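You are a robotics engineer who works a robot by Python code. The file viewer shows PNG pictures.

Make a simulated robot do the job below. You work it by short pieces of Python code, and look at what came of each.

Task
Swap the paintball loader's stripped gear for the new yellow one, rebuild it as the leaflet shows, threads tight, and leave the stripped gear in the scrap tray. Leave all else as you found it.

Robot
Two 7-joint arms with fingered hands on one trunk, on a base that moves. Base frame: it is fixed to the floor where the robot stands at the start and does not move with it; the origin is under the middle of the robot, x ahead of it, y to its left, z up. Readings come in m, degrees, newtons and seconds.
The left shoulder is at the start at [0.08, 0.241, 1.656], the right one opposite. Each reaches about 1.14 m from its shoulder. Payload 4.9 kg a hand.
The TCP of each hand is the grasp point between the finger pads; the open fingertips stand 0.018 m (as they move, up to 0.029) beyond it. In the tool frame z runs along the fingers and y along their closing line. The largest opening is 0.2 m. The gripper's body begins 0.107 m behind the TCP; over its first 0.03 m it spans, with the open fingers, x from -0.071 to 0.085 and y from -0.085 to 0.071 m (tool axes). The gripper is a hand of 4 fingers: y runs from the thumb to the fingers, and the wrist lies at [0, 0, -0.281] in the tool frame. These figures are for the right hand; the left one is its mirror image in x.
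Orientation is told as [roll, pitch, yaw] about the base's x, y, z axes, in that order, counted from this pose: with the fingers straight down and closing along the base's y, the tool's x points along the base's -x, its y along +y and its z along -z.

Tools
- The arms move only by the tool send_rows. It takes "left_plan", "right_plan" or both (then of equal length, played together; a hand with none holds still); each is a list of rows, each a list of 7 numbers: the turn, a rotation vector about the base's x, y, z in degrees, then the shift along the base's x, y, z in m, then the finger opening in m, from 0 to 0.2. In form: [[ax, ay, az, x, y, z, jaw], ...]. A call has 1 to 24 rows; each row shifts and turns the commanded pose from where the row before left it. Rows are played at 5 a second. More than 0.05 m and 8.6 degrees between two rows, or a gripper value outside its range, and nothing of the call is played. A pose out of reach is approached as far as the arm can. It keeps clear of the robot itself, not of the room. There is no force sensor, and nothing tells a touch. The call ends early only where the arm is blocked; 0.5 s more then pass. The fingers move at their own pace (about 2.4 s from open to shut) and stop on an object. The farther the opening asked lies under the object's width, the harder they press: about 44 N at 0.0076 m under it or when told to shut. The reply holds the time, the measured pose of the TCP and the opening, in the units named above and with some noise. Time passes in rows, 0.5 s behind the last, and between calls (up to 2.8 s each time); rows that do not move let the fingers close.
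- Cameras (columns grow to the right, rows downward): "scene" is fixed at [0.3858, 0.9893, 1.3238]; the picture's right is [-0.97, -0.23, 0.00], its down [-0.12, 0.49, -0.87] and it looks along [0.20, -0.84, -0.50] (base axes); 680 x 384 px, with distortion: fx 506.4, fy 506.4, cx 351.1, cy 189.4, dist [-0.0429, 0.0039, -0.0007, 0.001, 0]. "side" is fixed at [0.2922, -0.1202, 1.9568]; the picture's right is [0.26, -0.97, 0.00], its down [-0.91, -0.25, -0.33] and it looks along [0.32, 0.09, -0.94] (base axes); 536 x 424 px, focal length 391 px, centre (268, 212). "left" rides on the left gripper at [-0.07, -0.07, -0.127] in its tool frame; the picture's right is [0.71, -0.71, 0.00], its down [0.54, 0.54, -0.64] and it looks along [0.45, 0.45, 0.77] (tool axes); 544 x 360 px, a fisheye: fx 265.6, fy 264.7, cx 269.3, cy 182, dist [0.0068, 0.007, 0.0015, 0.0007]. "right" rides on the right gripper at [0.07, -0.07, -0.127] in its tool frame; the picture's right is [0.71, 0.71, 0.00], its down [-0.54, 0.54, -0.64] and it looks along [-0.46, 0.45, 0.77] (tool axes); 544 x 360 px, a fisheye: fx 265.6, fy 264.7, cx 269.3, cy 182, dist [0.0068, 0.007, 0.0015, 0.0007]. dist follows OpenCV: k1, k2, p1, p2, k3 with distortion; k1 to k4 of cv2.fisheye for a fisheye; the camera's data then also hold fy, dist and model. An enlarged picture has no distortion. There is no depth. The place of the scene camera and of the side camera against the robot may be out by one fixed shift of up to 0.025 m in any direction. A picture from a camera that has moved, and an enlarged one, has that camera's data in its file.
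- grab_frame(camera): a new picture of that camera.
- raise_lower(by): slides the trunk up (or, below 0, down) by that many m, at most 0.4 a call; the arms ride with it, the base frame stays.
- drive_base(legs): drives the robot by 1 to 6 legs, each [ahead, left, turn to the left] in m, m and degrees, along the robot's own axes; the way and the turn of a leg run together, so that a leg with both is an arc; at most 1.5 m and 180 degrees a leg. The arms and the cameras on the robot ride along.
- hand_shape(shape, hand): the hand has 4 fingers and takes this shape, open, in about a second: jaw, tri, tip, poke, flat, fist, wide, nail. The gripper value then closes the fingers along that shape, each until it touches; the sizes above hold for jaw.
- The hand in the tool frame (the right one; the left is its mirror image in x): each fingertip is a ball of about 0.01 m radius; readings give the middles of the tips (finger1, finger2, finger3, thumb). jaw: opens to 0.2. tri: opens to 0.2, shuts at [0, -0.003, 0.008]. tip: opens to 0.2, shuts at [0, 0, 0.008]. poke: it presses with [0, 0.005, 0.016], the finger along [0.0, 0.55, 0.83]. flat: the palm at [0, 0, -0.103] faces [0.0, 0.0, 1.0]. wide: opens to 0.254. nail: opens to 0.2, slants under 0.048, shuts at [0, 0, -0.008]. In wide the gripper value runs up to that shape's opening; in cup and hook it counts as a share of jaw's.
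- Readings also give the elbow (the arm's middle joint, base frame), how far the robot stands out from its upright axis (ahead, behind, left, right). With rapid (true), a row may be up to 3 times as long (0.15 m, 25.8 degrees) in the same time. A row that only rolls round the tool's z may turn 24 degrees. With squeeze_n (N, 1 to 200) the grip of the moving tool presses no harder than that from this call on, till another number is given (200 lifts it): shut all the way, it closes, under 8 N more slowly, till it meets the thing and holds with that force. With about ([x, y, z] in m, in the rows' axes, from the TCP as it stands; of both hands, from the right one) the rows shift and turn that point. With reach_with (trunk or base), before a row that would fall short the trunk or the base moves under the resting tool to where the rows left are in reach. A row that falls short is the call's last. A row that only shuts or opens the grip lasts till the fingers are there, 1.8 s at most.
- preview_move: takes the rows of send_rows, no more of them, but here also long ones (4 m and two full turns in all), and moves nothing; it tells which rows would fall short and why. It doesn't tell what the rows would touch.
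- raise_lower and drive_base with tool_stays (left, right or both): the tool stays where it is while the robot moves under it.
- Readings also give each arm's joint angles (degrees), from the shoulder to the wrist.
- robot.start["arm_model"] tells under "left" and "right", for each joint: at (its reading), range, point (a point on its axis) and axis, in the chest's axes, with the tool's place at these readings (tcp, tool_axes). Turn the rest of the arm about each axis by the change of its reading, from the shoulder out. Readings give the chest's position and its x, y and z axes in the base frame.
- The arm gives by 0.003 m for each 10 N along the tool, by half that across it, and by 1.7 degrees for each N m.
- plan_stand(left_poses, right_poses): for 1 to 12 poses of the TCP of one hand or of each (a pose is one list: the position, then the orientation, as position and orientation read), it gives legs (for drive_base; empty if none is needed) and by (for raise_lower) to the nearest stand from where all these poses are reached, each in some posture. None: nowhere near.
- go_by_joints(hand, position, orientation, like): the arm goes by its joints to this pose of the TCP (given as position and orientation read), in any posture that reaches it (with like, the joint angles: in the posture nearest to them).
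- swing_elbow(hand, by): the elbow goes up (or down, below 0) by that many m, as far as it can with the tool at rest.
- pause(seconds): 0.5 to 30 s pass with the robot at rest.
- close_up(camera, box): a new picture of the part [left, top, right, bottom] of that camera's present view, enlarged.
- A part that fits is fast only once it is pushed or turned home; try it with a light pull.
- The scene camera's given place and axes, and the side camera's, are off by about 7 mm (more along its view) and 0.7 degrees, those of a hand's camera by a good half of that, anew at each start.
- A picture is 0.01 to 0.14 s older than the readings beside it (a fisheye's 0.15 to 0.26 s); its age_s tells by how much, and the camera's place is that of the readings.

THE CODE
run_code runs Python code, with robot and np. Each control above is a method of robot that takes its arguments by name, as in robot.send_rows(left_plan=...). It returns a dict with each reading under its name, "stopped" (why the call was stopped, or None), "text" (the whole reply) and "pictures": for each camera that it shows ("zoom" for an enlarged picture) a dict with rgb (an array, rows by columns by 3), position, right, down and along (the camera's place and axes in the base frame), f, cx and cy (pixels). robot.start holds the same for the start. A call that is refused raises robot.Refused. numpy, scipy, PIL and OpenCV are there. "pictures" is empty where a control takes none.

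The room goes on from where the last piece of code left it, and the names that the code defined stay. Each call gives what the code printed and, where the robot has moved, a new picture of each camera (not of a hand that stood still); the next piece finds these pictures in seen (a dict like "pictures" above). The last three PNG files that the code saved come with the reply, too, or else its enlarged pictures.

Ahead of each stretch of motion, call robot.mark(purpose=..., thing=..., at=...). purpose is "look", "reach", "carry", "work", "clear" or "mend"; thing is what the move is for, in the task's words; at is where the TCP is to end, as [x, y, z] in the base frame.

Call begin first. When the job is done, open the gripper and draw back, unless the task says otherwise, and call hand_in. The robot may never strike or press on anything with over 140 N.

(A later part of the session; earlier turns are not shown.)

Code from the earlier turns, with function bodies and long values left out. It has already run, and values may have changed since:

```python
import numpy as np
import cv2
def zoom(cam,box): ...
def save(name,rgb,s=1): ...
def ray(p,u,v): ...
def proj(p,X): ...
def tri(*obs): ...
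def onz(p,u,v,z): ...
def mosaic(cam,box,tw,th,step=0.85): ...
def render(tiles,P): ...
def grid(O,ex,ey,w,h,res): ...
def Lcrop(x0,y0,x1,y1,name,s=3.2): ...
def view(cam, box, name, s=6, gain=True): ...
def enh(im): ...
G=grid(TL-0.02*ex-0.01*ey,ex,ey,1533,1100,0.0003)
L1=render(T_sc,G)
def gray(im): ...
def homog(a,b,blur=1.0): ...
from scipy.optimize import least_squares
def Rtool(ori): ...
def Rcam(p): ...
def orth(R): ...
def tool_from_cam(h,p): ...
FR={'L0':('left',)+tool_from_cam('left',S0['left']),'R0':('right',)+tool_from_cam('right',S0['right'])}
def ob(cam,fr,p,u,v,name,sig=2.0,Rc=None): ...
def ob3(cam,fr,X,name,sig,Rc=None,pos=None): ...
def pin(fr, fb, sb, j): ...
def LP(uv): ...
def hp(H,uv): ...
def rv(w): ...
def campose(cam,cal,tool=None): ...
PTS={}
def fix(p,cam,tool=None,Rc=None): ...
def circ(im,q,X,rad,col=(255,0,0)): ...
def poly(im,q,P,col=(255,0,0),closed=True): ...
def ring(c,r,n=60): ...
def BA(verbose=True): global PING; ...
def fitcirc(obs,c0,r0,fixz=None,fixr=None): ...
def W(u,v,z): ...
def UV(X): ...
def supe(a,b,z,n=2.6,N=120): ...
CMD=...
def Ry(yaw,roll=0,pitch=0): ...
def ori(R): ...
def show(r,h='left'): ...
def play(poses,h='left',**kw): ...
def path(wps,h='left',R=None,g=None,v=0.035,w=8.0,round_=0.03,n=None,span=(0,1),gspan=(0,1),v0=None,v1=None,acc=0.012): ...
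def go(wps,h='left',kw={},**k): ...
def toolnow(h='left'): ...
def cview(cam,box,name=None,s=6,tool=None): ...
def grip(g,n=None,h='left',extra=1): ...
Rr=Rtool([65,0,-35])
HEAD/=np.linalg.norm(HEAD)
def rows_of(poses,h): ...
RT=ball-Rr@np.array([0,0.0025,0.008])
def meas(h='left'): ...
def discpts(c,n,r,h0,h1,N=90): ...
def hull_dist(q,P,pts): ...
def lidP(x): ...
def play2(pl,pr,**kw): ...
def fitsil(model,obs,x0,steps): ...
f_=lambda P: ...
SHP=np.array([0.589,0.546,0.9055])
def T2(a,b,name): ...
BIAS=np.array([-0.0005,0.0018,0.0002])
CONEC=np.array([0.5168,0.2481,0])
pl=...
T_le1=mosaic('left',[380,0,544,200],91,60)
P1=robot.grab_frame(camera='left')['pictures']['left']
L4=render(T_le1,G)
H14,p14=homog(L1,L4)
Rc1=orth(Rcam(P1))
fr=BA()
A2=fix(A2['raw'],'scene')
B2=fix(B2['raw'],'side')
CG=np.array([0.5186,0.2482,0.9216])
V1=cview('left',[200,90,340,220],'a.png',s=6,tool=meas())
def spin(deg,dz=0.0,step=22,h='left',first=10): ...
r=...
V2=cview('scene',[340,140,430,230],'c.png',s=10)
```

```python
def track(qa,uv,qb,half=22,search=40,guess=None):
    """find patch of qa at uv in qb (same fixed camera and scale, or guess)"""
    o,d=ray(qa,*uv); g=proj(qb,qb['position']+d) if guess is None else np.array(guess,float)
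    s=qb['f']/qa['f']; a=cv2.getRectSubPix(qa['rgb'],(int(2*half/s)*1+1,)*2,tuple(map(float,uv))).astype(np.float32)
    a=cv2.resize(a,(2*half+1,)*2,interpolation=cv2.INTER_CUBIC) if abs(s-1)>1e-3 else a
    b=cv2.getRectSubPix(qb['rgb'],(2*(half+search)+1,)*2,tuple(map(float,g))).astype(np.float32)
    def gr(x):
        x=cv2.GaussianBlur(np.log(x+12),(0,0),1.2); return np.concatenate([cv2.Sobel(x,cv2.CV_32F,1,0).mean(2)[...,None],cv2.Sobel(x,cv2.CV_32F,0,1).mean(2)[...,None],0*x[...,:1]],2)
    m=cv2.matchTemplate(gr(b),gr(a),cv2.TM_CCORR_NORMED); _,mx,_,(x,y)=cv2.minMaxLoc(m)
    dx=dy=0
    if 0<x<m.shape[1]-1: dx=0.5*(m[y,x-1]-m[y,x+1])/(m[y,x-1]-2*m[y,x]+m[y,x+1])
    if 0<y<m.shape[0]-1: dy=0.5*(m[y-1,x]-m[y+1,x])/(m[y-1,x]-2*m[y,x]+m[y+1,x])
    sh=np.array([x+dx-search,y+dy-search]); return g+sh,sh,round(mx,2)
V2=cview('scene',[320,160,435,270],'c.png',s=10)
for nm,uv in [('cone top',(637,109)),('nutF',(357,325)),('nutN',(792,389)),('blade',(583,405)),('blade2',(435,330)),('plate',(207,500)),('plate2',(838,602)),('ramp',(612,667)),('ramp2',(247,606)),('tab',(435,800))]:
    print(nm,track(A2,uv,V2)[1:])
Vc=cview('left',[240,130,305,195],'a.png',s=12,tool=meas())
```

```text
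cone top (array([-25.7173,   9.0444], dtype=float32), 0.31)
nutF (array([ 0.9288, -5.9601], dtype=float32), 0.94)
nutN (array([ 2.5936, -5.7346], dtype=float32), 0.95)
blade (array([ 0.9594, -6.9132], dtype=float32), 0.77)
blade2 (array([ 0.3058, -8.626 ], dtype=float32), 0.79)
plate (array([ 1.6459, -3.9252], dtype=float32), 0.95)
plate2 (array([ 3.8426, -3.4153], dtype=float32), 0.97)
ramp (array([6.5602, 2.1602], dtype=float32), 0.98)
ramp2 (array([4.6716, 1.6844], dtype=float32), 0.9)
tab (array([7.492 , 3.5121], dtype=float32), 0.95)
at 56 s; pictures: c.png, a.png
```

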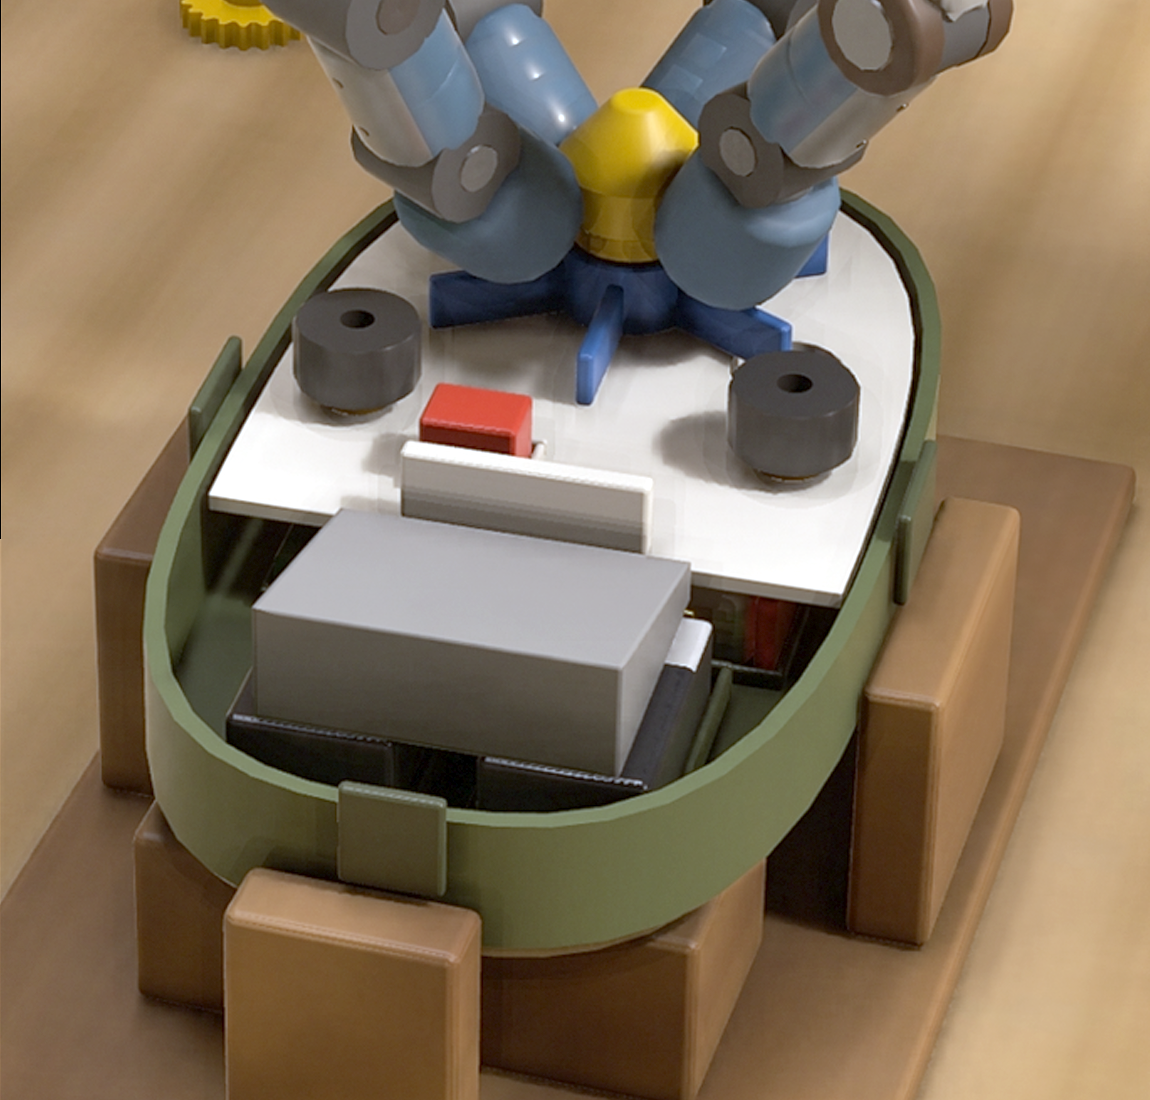

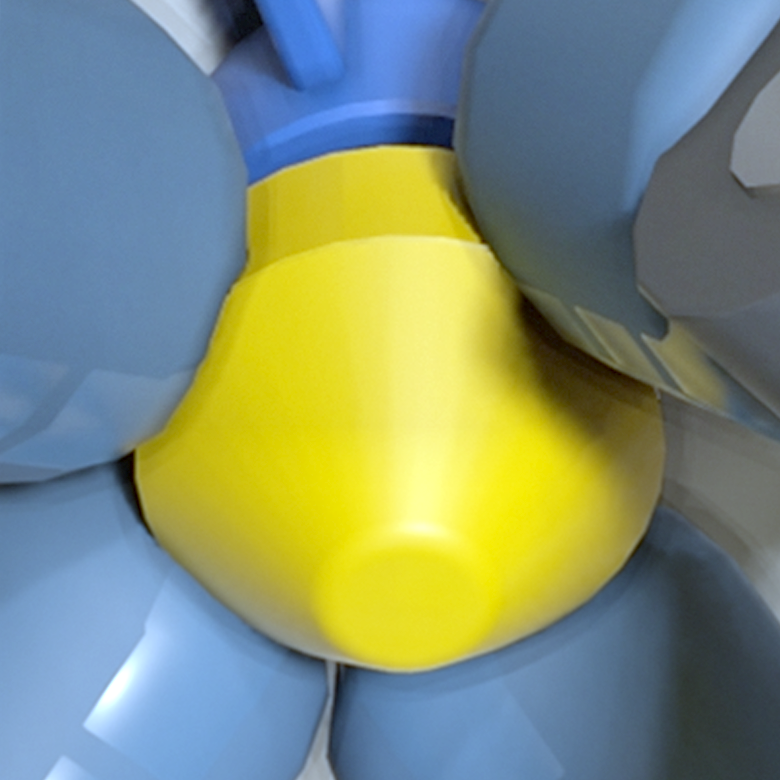

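```python
def spin2(deg,d,step=22,first=10,h='left'):
    """spin about the tool axis; the first row carries the shift d (turning 8 deg), the others only roll"""
    p0,Ra,g=CMD[h]['p']+np.array(d),CMD[h]['R'],CMD[h]['g']; ax=-Ra[:,2]; first=min(8,abs(deg))
    n=max(int(np.ceil((abs(deg)-first)/step)),1)
    a=np.r_[first,first+(abs(deg)-first)*np.arange(1,n+1)/n]*np.sign(deg)
    return [(p0,rv(ax*np.radians(x))@Ra,g) for x in a]
r=play(spin2(195,[-0.0008,0.0003,-0.0003]),squeeze_n=15); print(r['left_fingertips'],r['left_joint angles'])
V2=cview('scene',[320,160,435,270],'c.png',s=10)
for nm,uv in [('nutF',(357,325)),('nutN',(792,389)),('blade',(583,405)),('blade2',(435,330)),('plate',(207,500)),('plate2',(838,602)),('ramp',(612,667)),('tab',(435,800))]:
    print(nm,track(A2,uv,V2)[1:])
V1b=cview('left',[200,90,340,220],'b.png',s=6,tool=meas())
```

```text
t 58.1 stop None pos [0.5195, 0.2483, 0.9242] ori [0.0, 0.0, 69.8] open 0.0201 | cmd [0.5178 0.2485 0.922 ] [ 0.  0. 70.] d(mm) [ 1.7 -0.2  2.2]
[[-0.0152, -0.0053, 0.0049], [0.004, 0.024, 0.0091], [0.0124, -0.01, 0.0051], [-0.0002, -0.014, 0.0053]] [15.6, -2.7, -13.8, 98.0, -0.5, -95.3, 157.8]
nutF (array([ 23.3827, -40.    ]), 0.91)
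nutN (array([21.3998,  0.9725], dtype=float32), 0.92)
blade (array([ 14.977 , -20.7309], dtype=float32), 0.49)
blade2 (array([ 20.1826, -36.7995], dtype=float32), 0.58)
plate (array([  6.8519, -36.6231], dtype=float32), 0.56)
plate2 (array([10.9974,  7.6291], dtype=float32), 0.93)
ramp (array([20.321 , -5.9719], dtype=float32), 0.92)
tab (array([ 12.1749, -20.317 ], dtype=float32), 0.89)
at 58 s; pictures: scene, left, side, c.png, b.png
```

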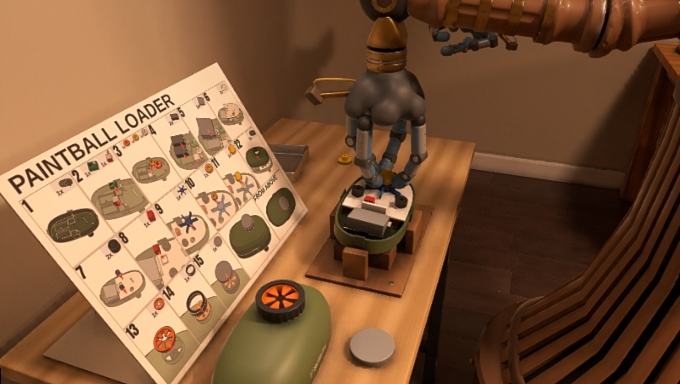

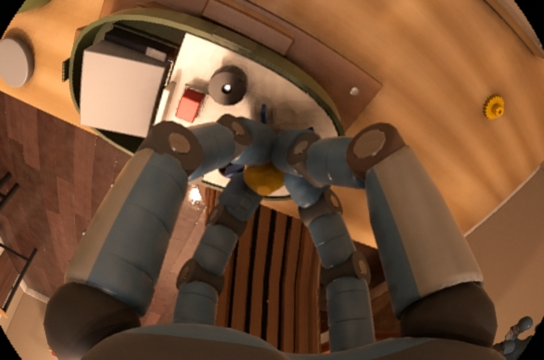

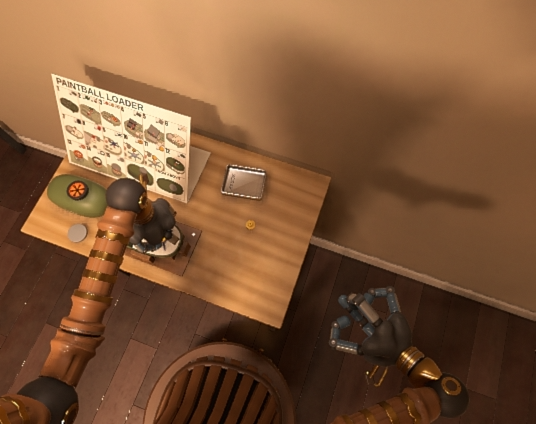

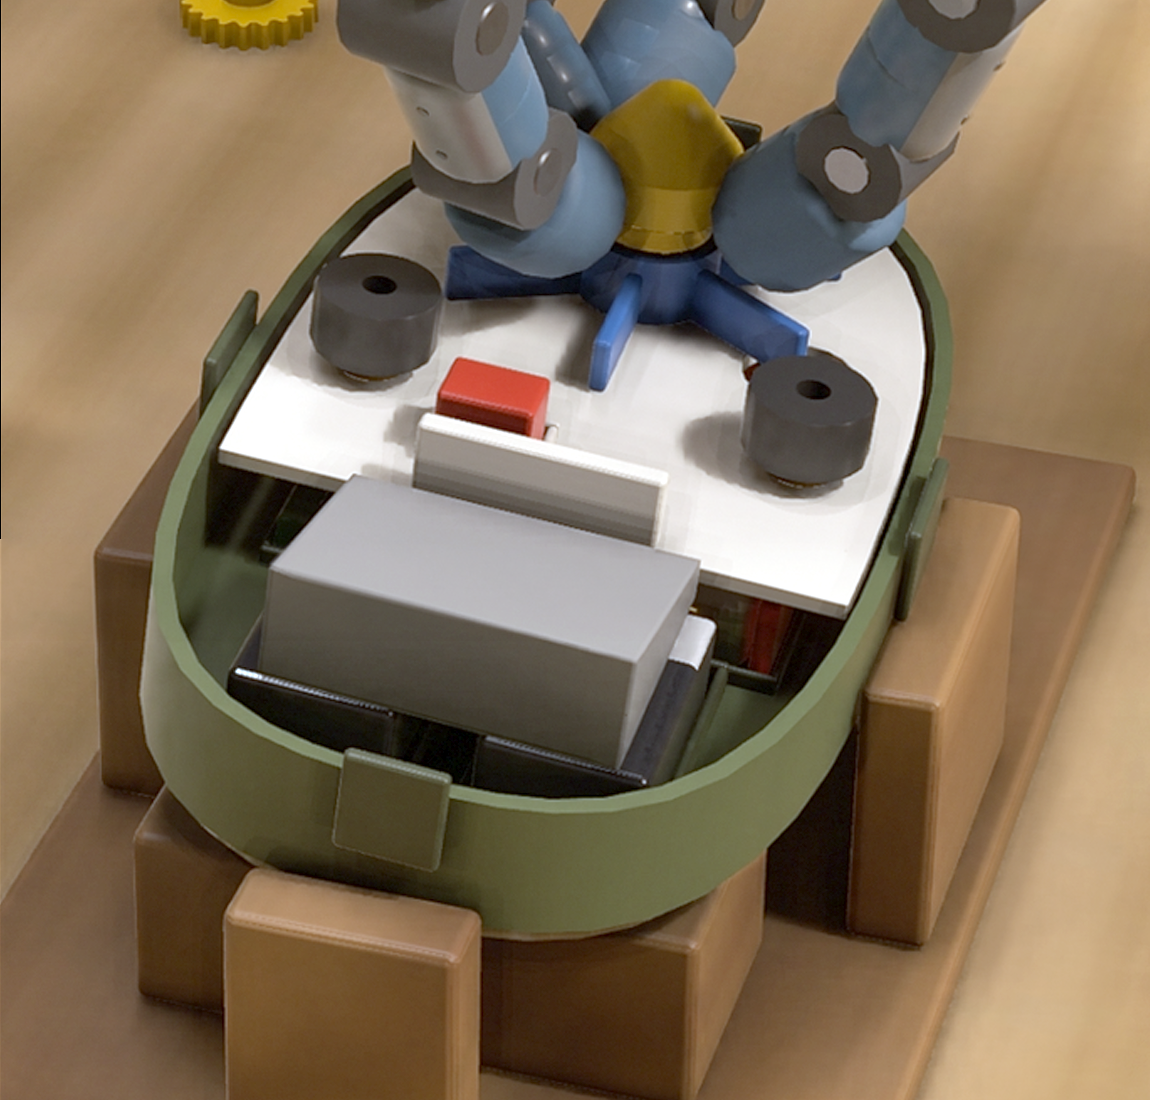

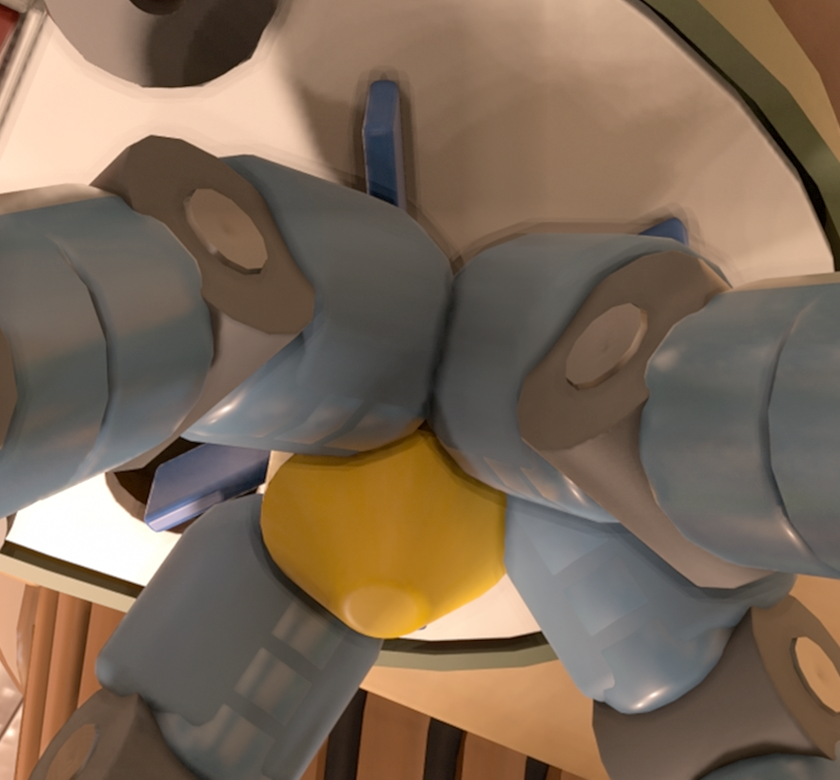

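```python
robot.mark(purpose='mend',thing='lower shell: let it settle in the cradle',at=[0.518,0.248,0.922])
p=CMD['left']['p']; R_=CMD['left']['R']
r=play([(p,R_,g) for g in(0.016,0.020,0.024,0.028,0.033,0.038,0.042,0.042)]); print(r['left_fingertips'])
V2=cview('scene',[320,160,435,270],'c.png',s=10)
for nm,uv in [('nutF',(357,325)),('nutN',(792,389)),('blade',(583,405)),('blade2',(435,330)),('plate',(207,500)),('plate2',(838,602)),('ramp',(612,667)),('tab',(435,800))]:
    print(nm,track(A2,uv,V2)[1:])
V1b=cview('left',[200,90,340,220],'b.png',s=6,tool=meas())
a=enh(A2['rgb'])[70:360,520:760]; b=enh(V2['rgb'])[70:360,520:760]; save('a.png',np.hstack([a,b]),3)
```

```text
t 60.8 stop None pos [0.5186, 0.2496, 0.9218] ori [0.0, 0.1, 69.9] open 0.0425 | cmd [0.5178 0.2485 0.922 ] [ 0.  0. 70.] d(mm) [ 0.8  1.1 -0.2]
[[-0.0295, -0.0007, 0.008], [0.0002, 0.0308, 0.0075], [0.0296, 0.0005, 0.0084], [0.0002, -0.0305, 0.0073]]
nutF (array([10.8053, -8.236 ], dtype=float32), 0.97)
nutN (array([1.6408, 8.9718], dtype=float32), 0.95)
blade (array([9.7443, 1.2439], dtype=float32), 0.62)
blade2 (array([11.1624, -3.7888], dtype=float32), 0.6)
plate (array([ -0.8617, -14.3772], dtype=float32), 0.87)
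plate2 (array([-16.9552,  10.0515], dtype=float32), 0.71)
ramp (array([-40.    ,  -0.9164]), 0.94)
tab (array([-40.    ,  -6.4277]), 0.59)
at 61 s; pictures: scene, left, side, c.png, b.png, a.png
```

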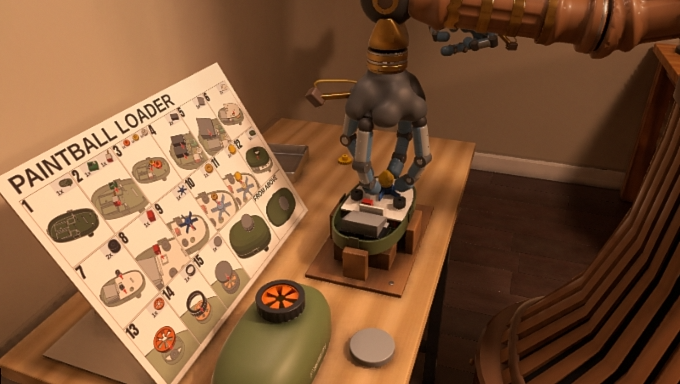

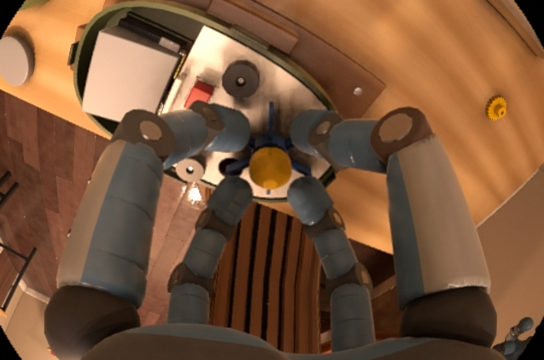

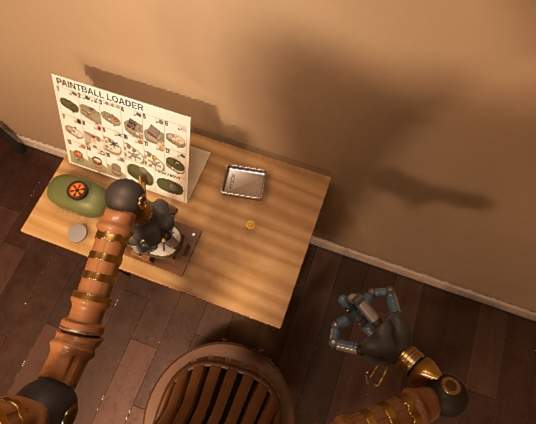

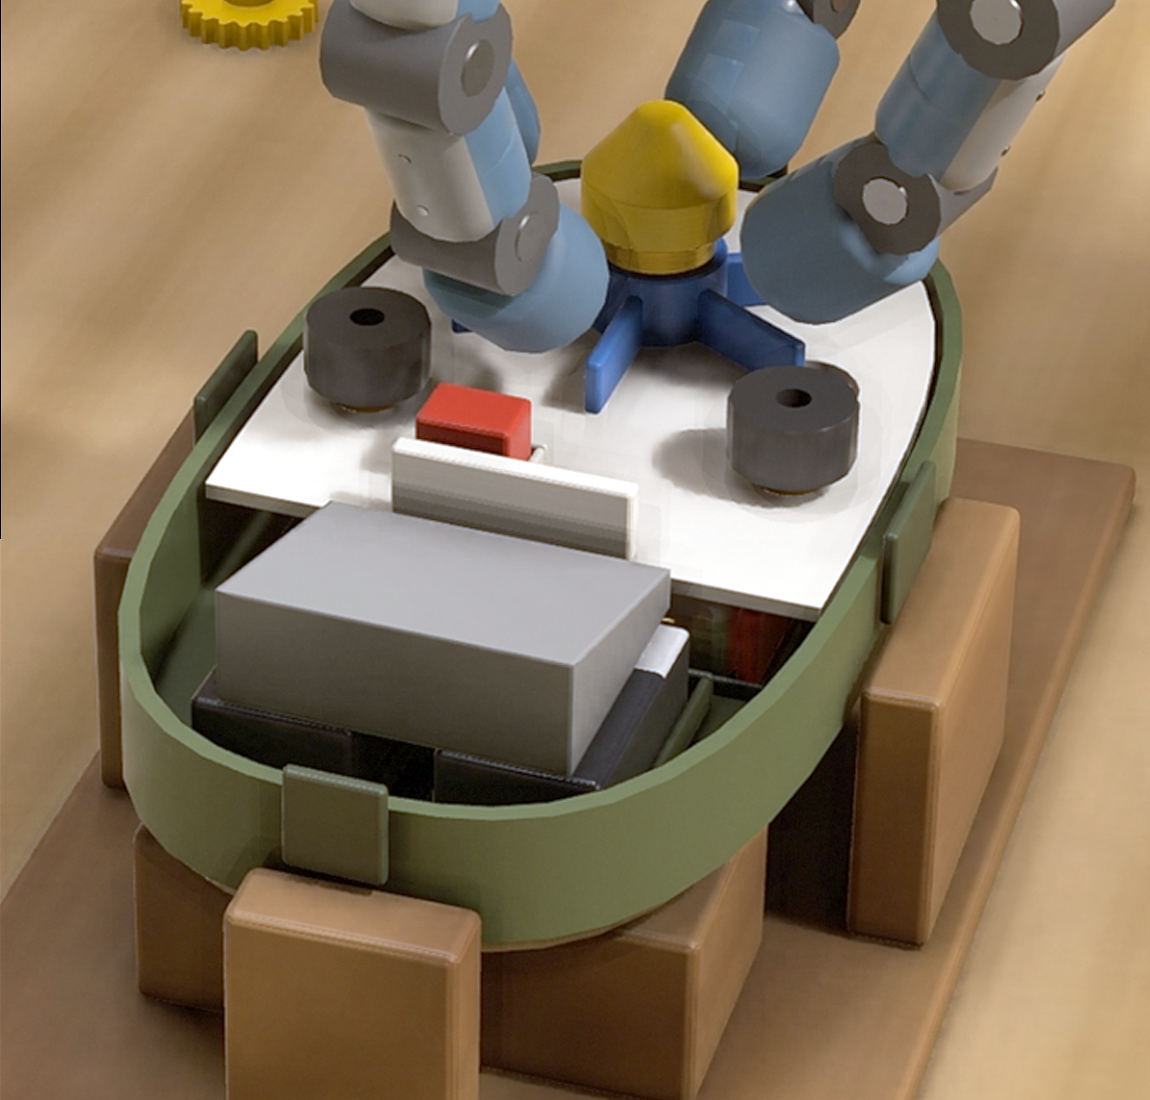

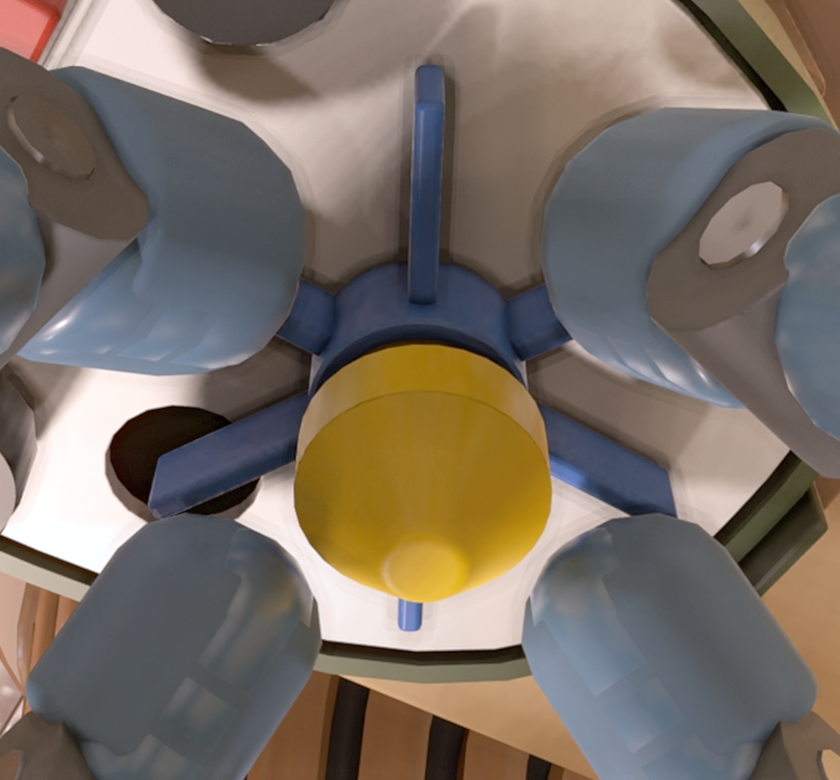

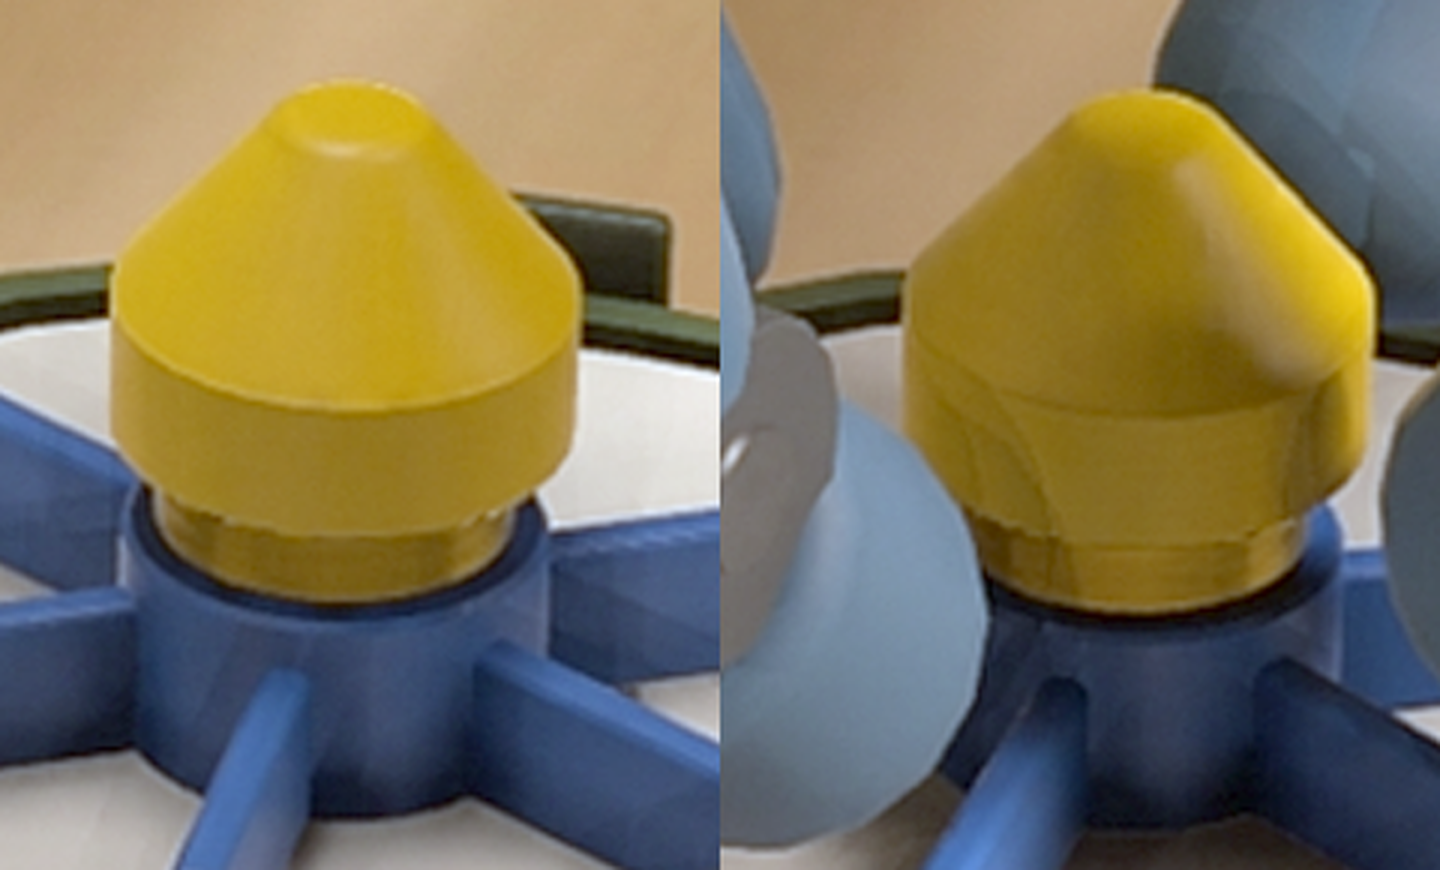

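```python
MP={}
for nm,a,b in [('nutF',(357,325),(655,314)),('nutN',(792,389),(533,592)),('plateF',(207,497),(567,238)),('plateN',(838,599),(394,624)),('rampA',(247,606),(309,238)),('rampB',(612,667),(210,449)),('rampC',(686,566),(418,528)),('ribF',(400,457),(505,339)),('ribN',(644,492),(438,493))]:
    MP[nm]=tri((A2,*a),(B2,*b))[0]
MP['nutF']=PTS['nutF0'].copy(); MP['nutN']=PTS['nutN0'].copy(); MP['cone']=np.array([0.5175,0.2480,0.9278])
for k in MP: print(k,MP[k])
AUV={'nutF':(357,325),'nutN':(792,389),'plateF':(207,497),'plateN':(838,599),'rampA':(247,606),'rampB':(612,667),'rampC':(686,566),'ribF':(400,457),'ribN':(644,492),'cone':(637,109)}
C0L=np.array([0.519,0.2976,0.89])
def loaderfit(obs,planar=False):
    def T(x,P): return C0L+rv(x[3:]*([0,0,1] if planar else 1))@(P-C0L)+x[:3]*([1,1,0] if planar else 1)
    def f(x):
        return np.concatenate([(proj(q,T(x,MP[k]))-uv)/q['f']*np.linalg.norm(MP[k]-q['position']) for q,k,uv in obs]+[x*1e-4])
    s=least_squares(f,np.zeros(6),x_scale=[.001]*3+[.01]*3); x=s.x
    print('shift mm',(x[:3]*1000).round(1),'rot deg',np.degrees(x[3:]).round(2),'rms mm',(np.sqrt((s.fun**2).mean())*1000).round(2))
    return lambda P:T(x,np.array(P)),x
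V1=cview('left',[60,0,340,200],'a.png',s=5,tool=meas())
obs=[(V2,k,uv) for k,uv in [('nutF',(367,317)),('nutN',(793,398)),('plateF',(206,485)),('plateN',(821,609)),('rampA',(216,590)),('rampB',(572,666)),('rampC',(669,570)),('ribF',(394,449)),('ribN',(631,496))]]
TL_,xL=loaderfit(obs)
```

```text
nutF [0.5553 0.288  0.9038]
nutN [0.4838 0.2915 0.9035]
plateF [0.5721 0.3217 0.8891]
plateN [0.4705 0.3268 0.8883]
rampA [0.5519 0.3748 0.9058]
rampB [0.4965 0.3777 0.9054]
rampC [0.4937 0.3285 0.8919]
ribF [0.5409 0.3218 0.9011]
ribN [0.5014 0.3233 0.9011]
cone [0.5175 0.248  0.9278]
shift mm [ 0.1 -1.7 -1.2] rot deg [ 0.17  0.1  -4.3 ] rms mm 0.16
at 61 s; pictures: a.png
```

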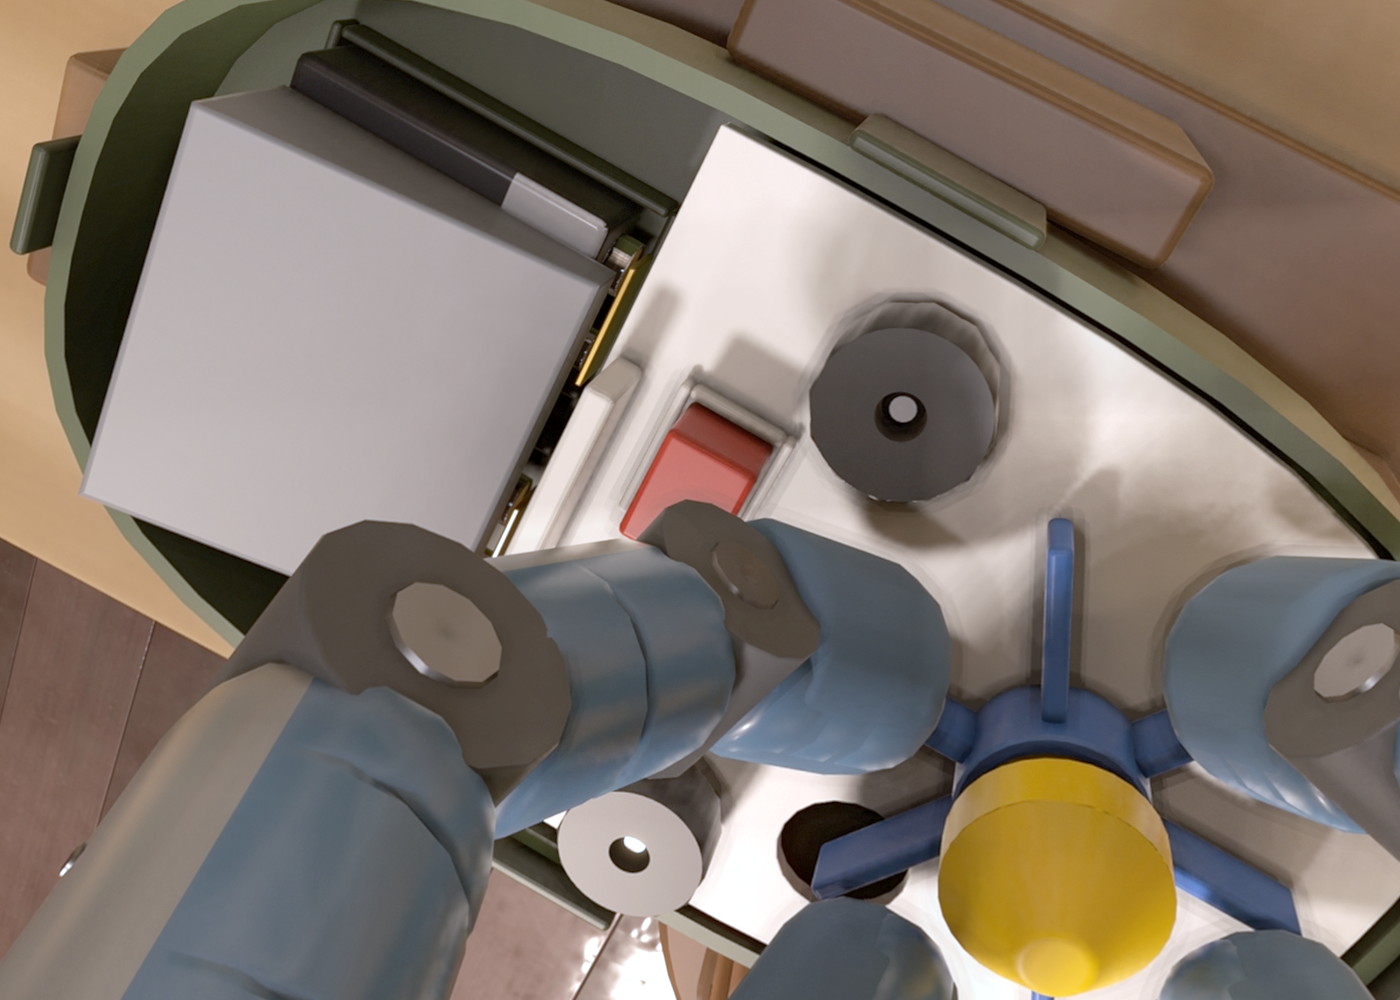

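```python
robot.mark(purpose='reach',thing='lower shell, to hold it down',at=[float(x) for x in RT+HEAD*0.008])
pr=path([[0.405,0.05,0.915],RT-HEAD*0.05,RT-HEAD*0.015],'right',v=0.04,round_=0.06,v1=0.007)
pl=path([[0.5180,0.2470,0.9225]],R=Ry(3),w=6)
pr+= [(RT+HEAD*d+[0,0,dz],Rr,0.0) for d,dz in[(-0.009,0),(-0.004,0),(0.0,0),(0.004,-0.001),(0.007,-0.002),(0.008,-0.004)]]
print(len(pl),len(pr))
r=play2(pl,pr)
V2=cview('scene',[320,130,465,270],'a.png',s=8)
V1=cview('left',[150,20,400,230],'b.png',s=5,tool=meas())
V4=cview('side',[100,190,230,320],'c.png',s=7)
```

```text
12 21
t 65.1 stop None pos [0.5159, 0.2496, 0.9219] ori [-0.2, -0.1, 3.1] open 0.0429 | cmd [0.518  0.247  0.9225] [0. 0. 3.] d(mm) [-2.1  2.6 -0.6]
t 65.1 stop None pos [0.4676, 0.1979, 0.8788] ori [64.5, -0.2, -35.3] open 0.0001 | cmd [0.472  0.204  0.8771] [ 65.   0. -35.] d(mm) [-4.4 -6.1  1.7]
at 65 s; pictures: scene, right, left, side, a.png, b.png, c.png
```

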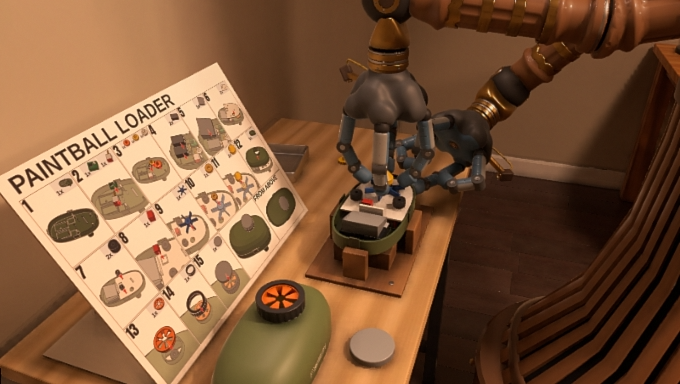

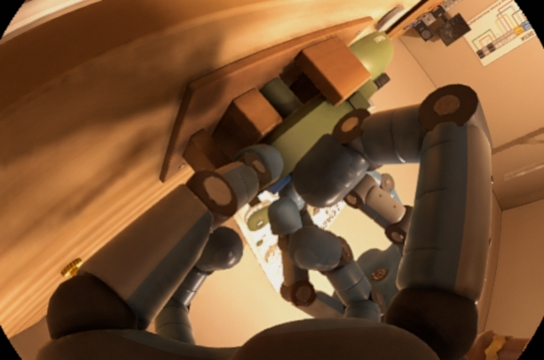

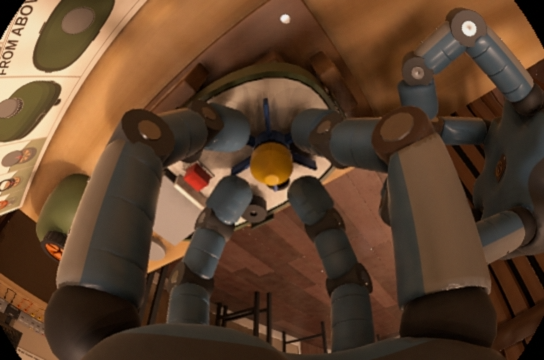

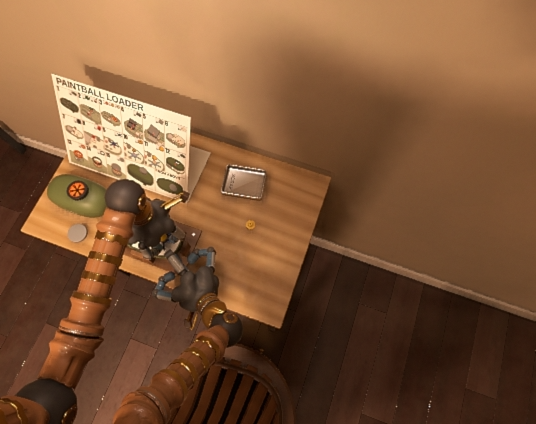

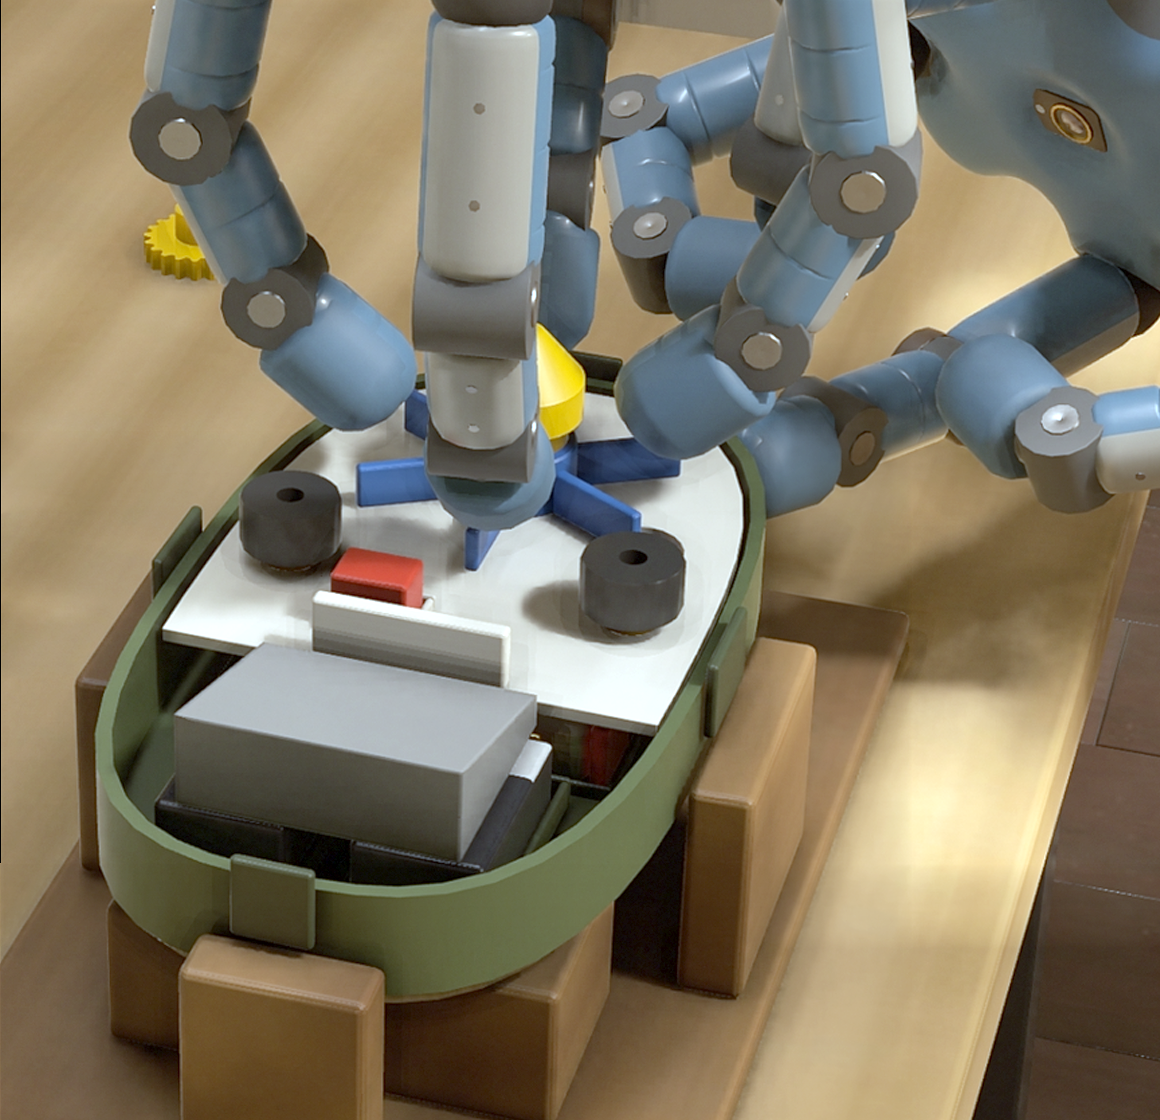

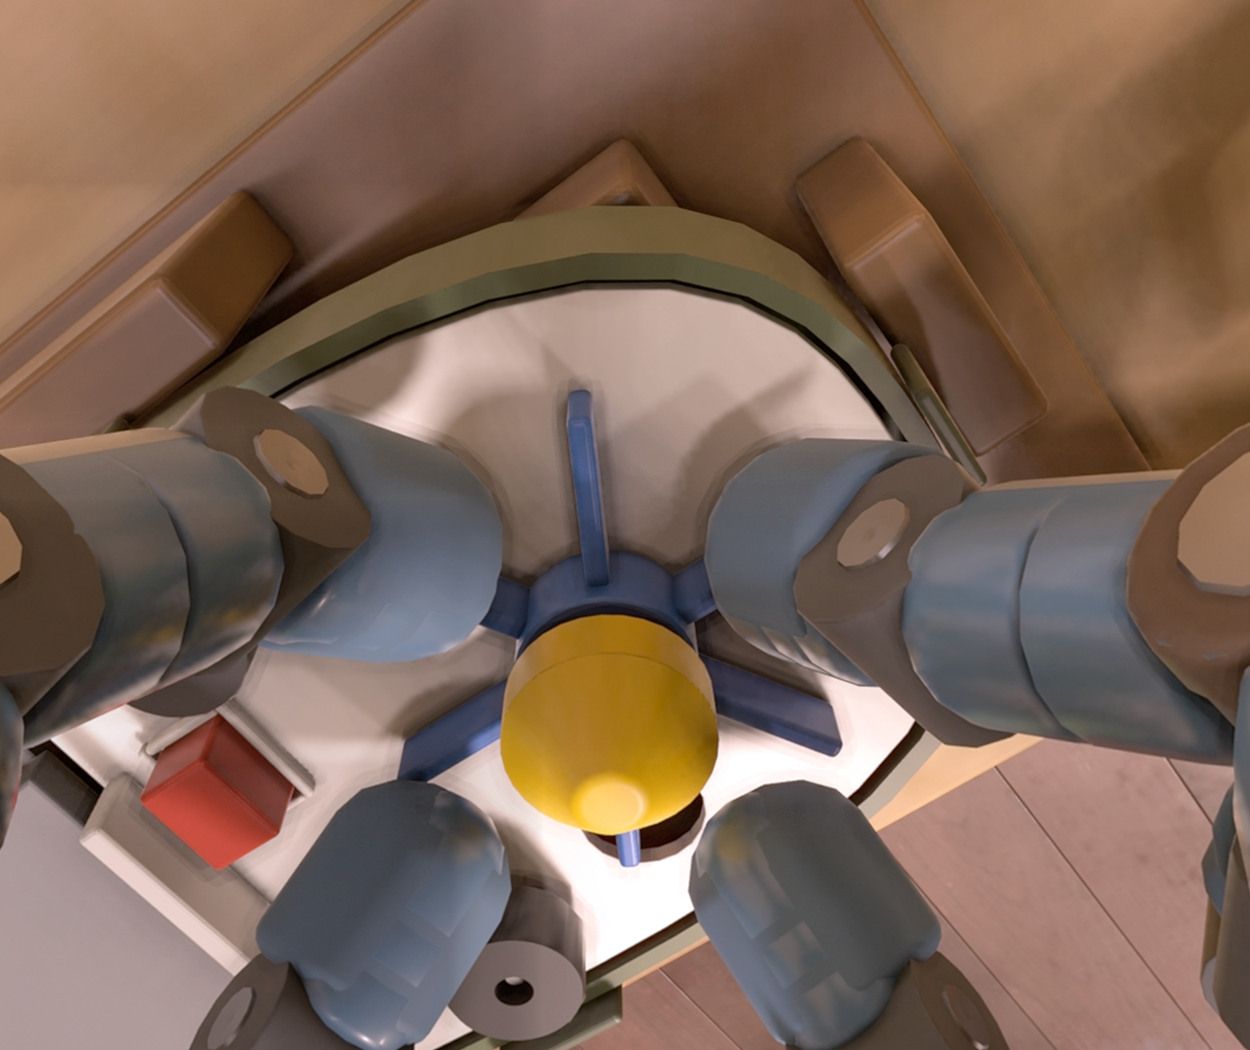

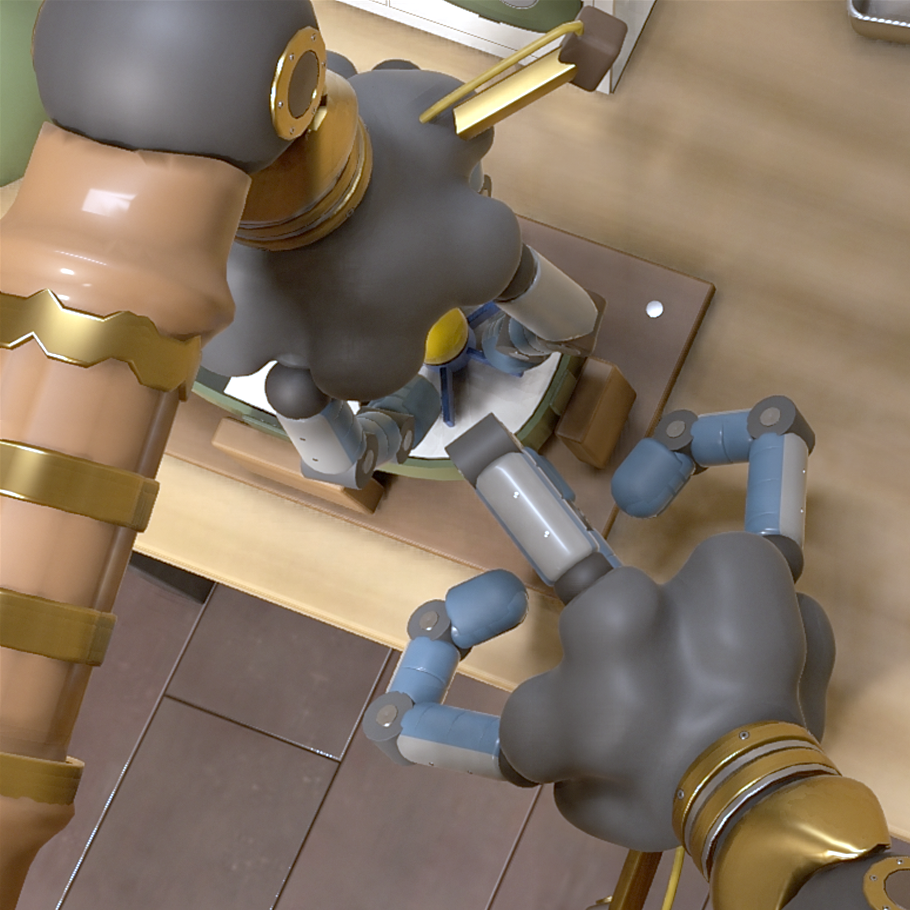

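```python
c,e=fitcirc([(V1,[(501,740),(515,785),(555,822),(665,822),(705,785),(718,740),(560,663),(608,652),(660,665)])],[0.515,0.248,0.9158],0.013,fixz=0.9158); print(c,e,meas()[0])
d=np.append(c[:2]-meas()[0][:2],0); print(d)
CG=CMD['left']['p']+d; CG[2]=0.9203
robot.mark(purpose='reach',thing='cone',at=[float(a) for a in CG])
r=go([CG],g=0.034,n=2)
r=grip(0.0,12)
robot.mark(purpose='work',thing='cone: pull it off the shaft',at=[float(a) for a in CG+[0,0,0.007]])
r=go([CG+[0,0,0.007]],v=0.0015,v0=0.0015,v1=0.0015); print(r['left_fingertips'],r['right_position'])
V2=cview('scene',[320,130,465,270],'a.png',s=8)
V1=cview('left',[200,70,340,220],'b.png',s=6,tool=meas())
```

```text
[0.5141 0.2498 0.9158 0.013 ] 0.00017 [0.5159 0.2496 0.9219]
[-0.0018  0.0002  0.    ]
t 66.0 stop None pos [0.5147, 0.2499, 0.9191] ori [-0.2, -0.1, 3.1] open 0.0373 | cmd [0.5162 0.2472 0.9203] [0. 0. 3.] d(mm) [-1.5  2.7 -1.2]
t 67.0 stop None pos [0.5151, 0.2488, 0.9204] ori [-0.2, -0.1, 3.1] open 0.0299 | cmd [0.5162 0.2472 0.9203] [0. 0. 3.] d(mm) [-1.1  1.6  0.1]
[[-0.0209, -0.0004, 0.0064], [-0.0005, 0.0208, 0.0056], [0.0223, -0.0003, 0.0048], [0.0006, -0.02, 0.0064]]
t 69.3 stop None pos [0.5139, 0.2497, 0.9274] ori [-0.2, -0.1, 3.1] open 0.0282 | cmd [0.5162 0.2472 0.9273] [0. 0. 3.] d(mm) [-2.3  2.5  0.1]
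[[-0.0183, -0.0002, 0.0043], [-0.0004, 0.0185, 0.0043], [0.0198, 0.0001, 0.0045], [-0.0001, -0.0173, 0.0061]] [0.4691, 0.2016, 0.8774]
at 69 s; pictures: scene, right, left, side, a.png, b.png
```

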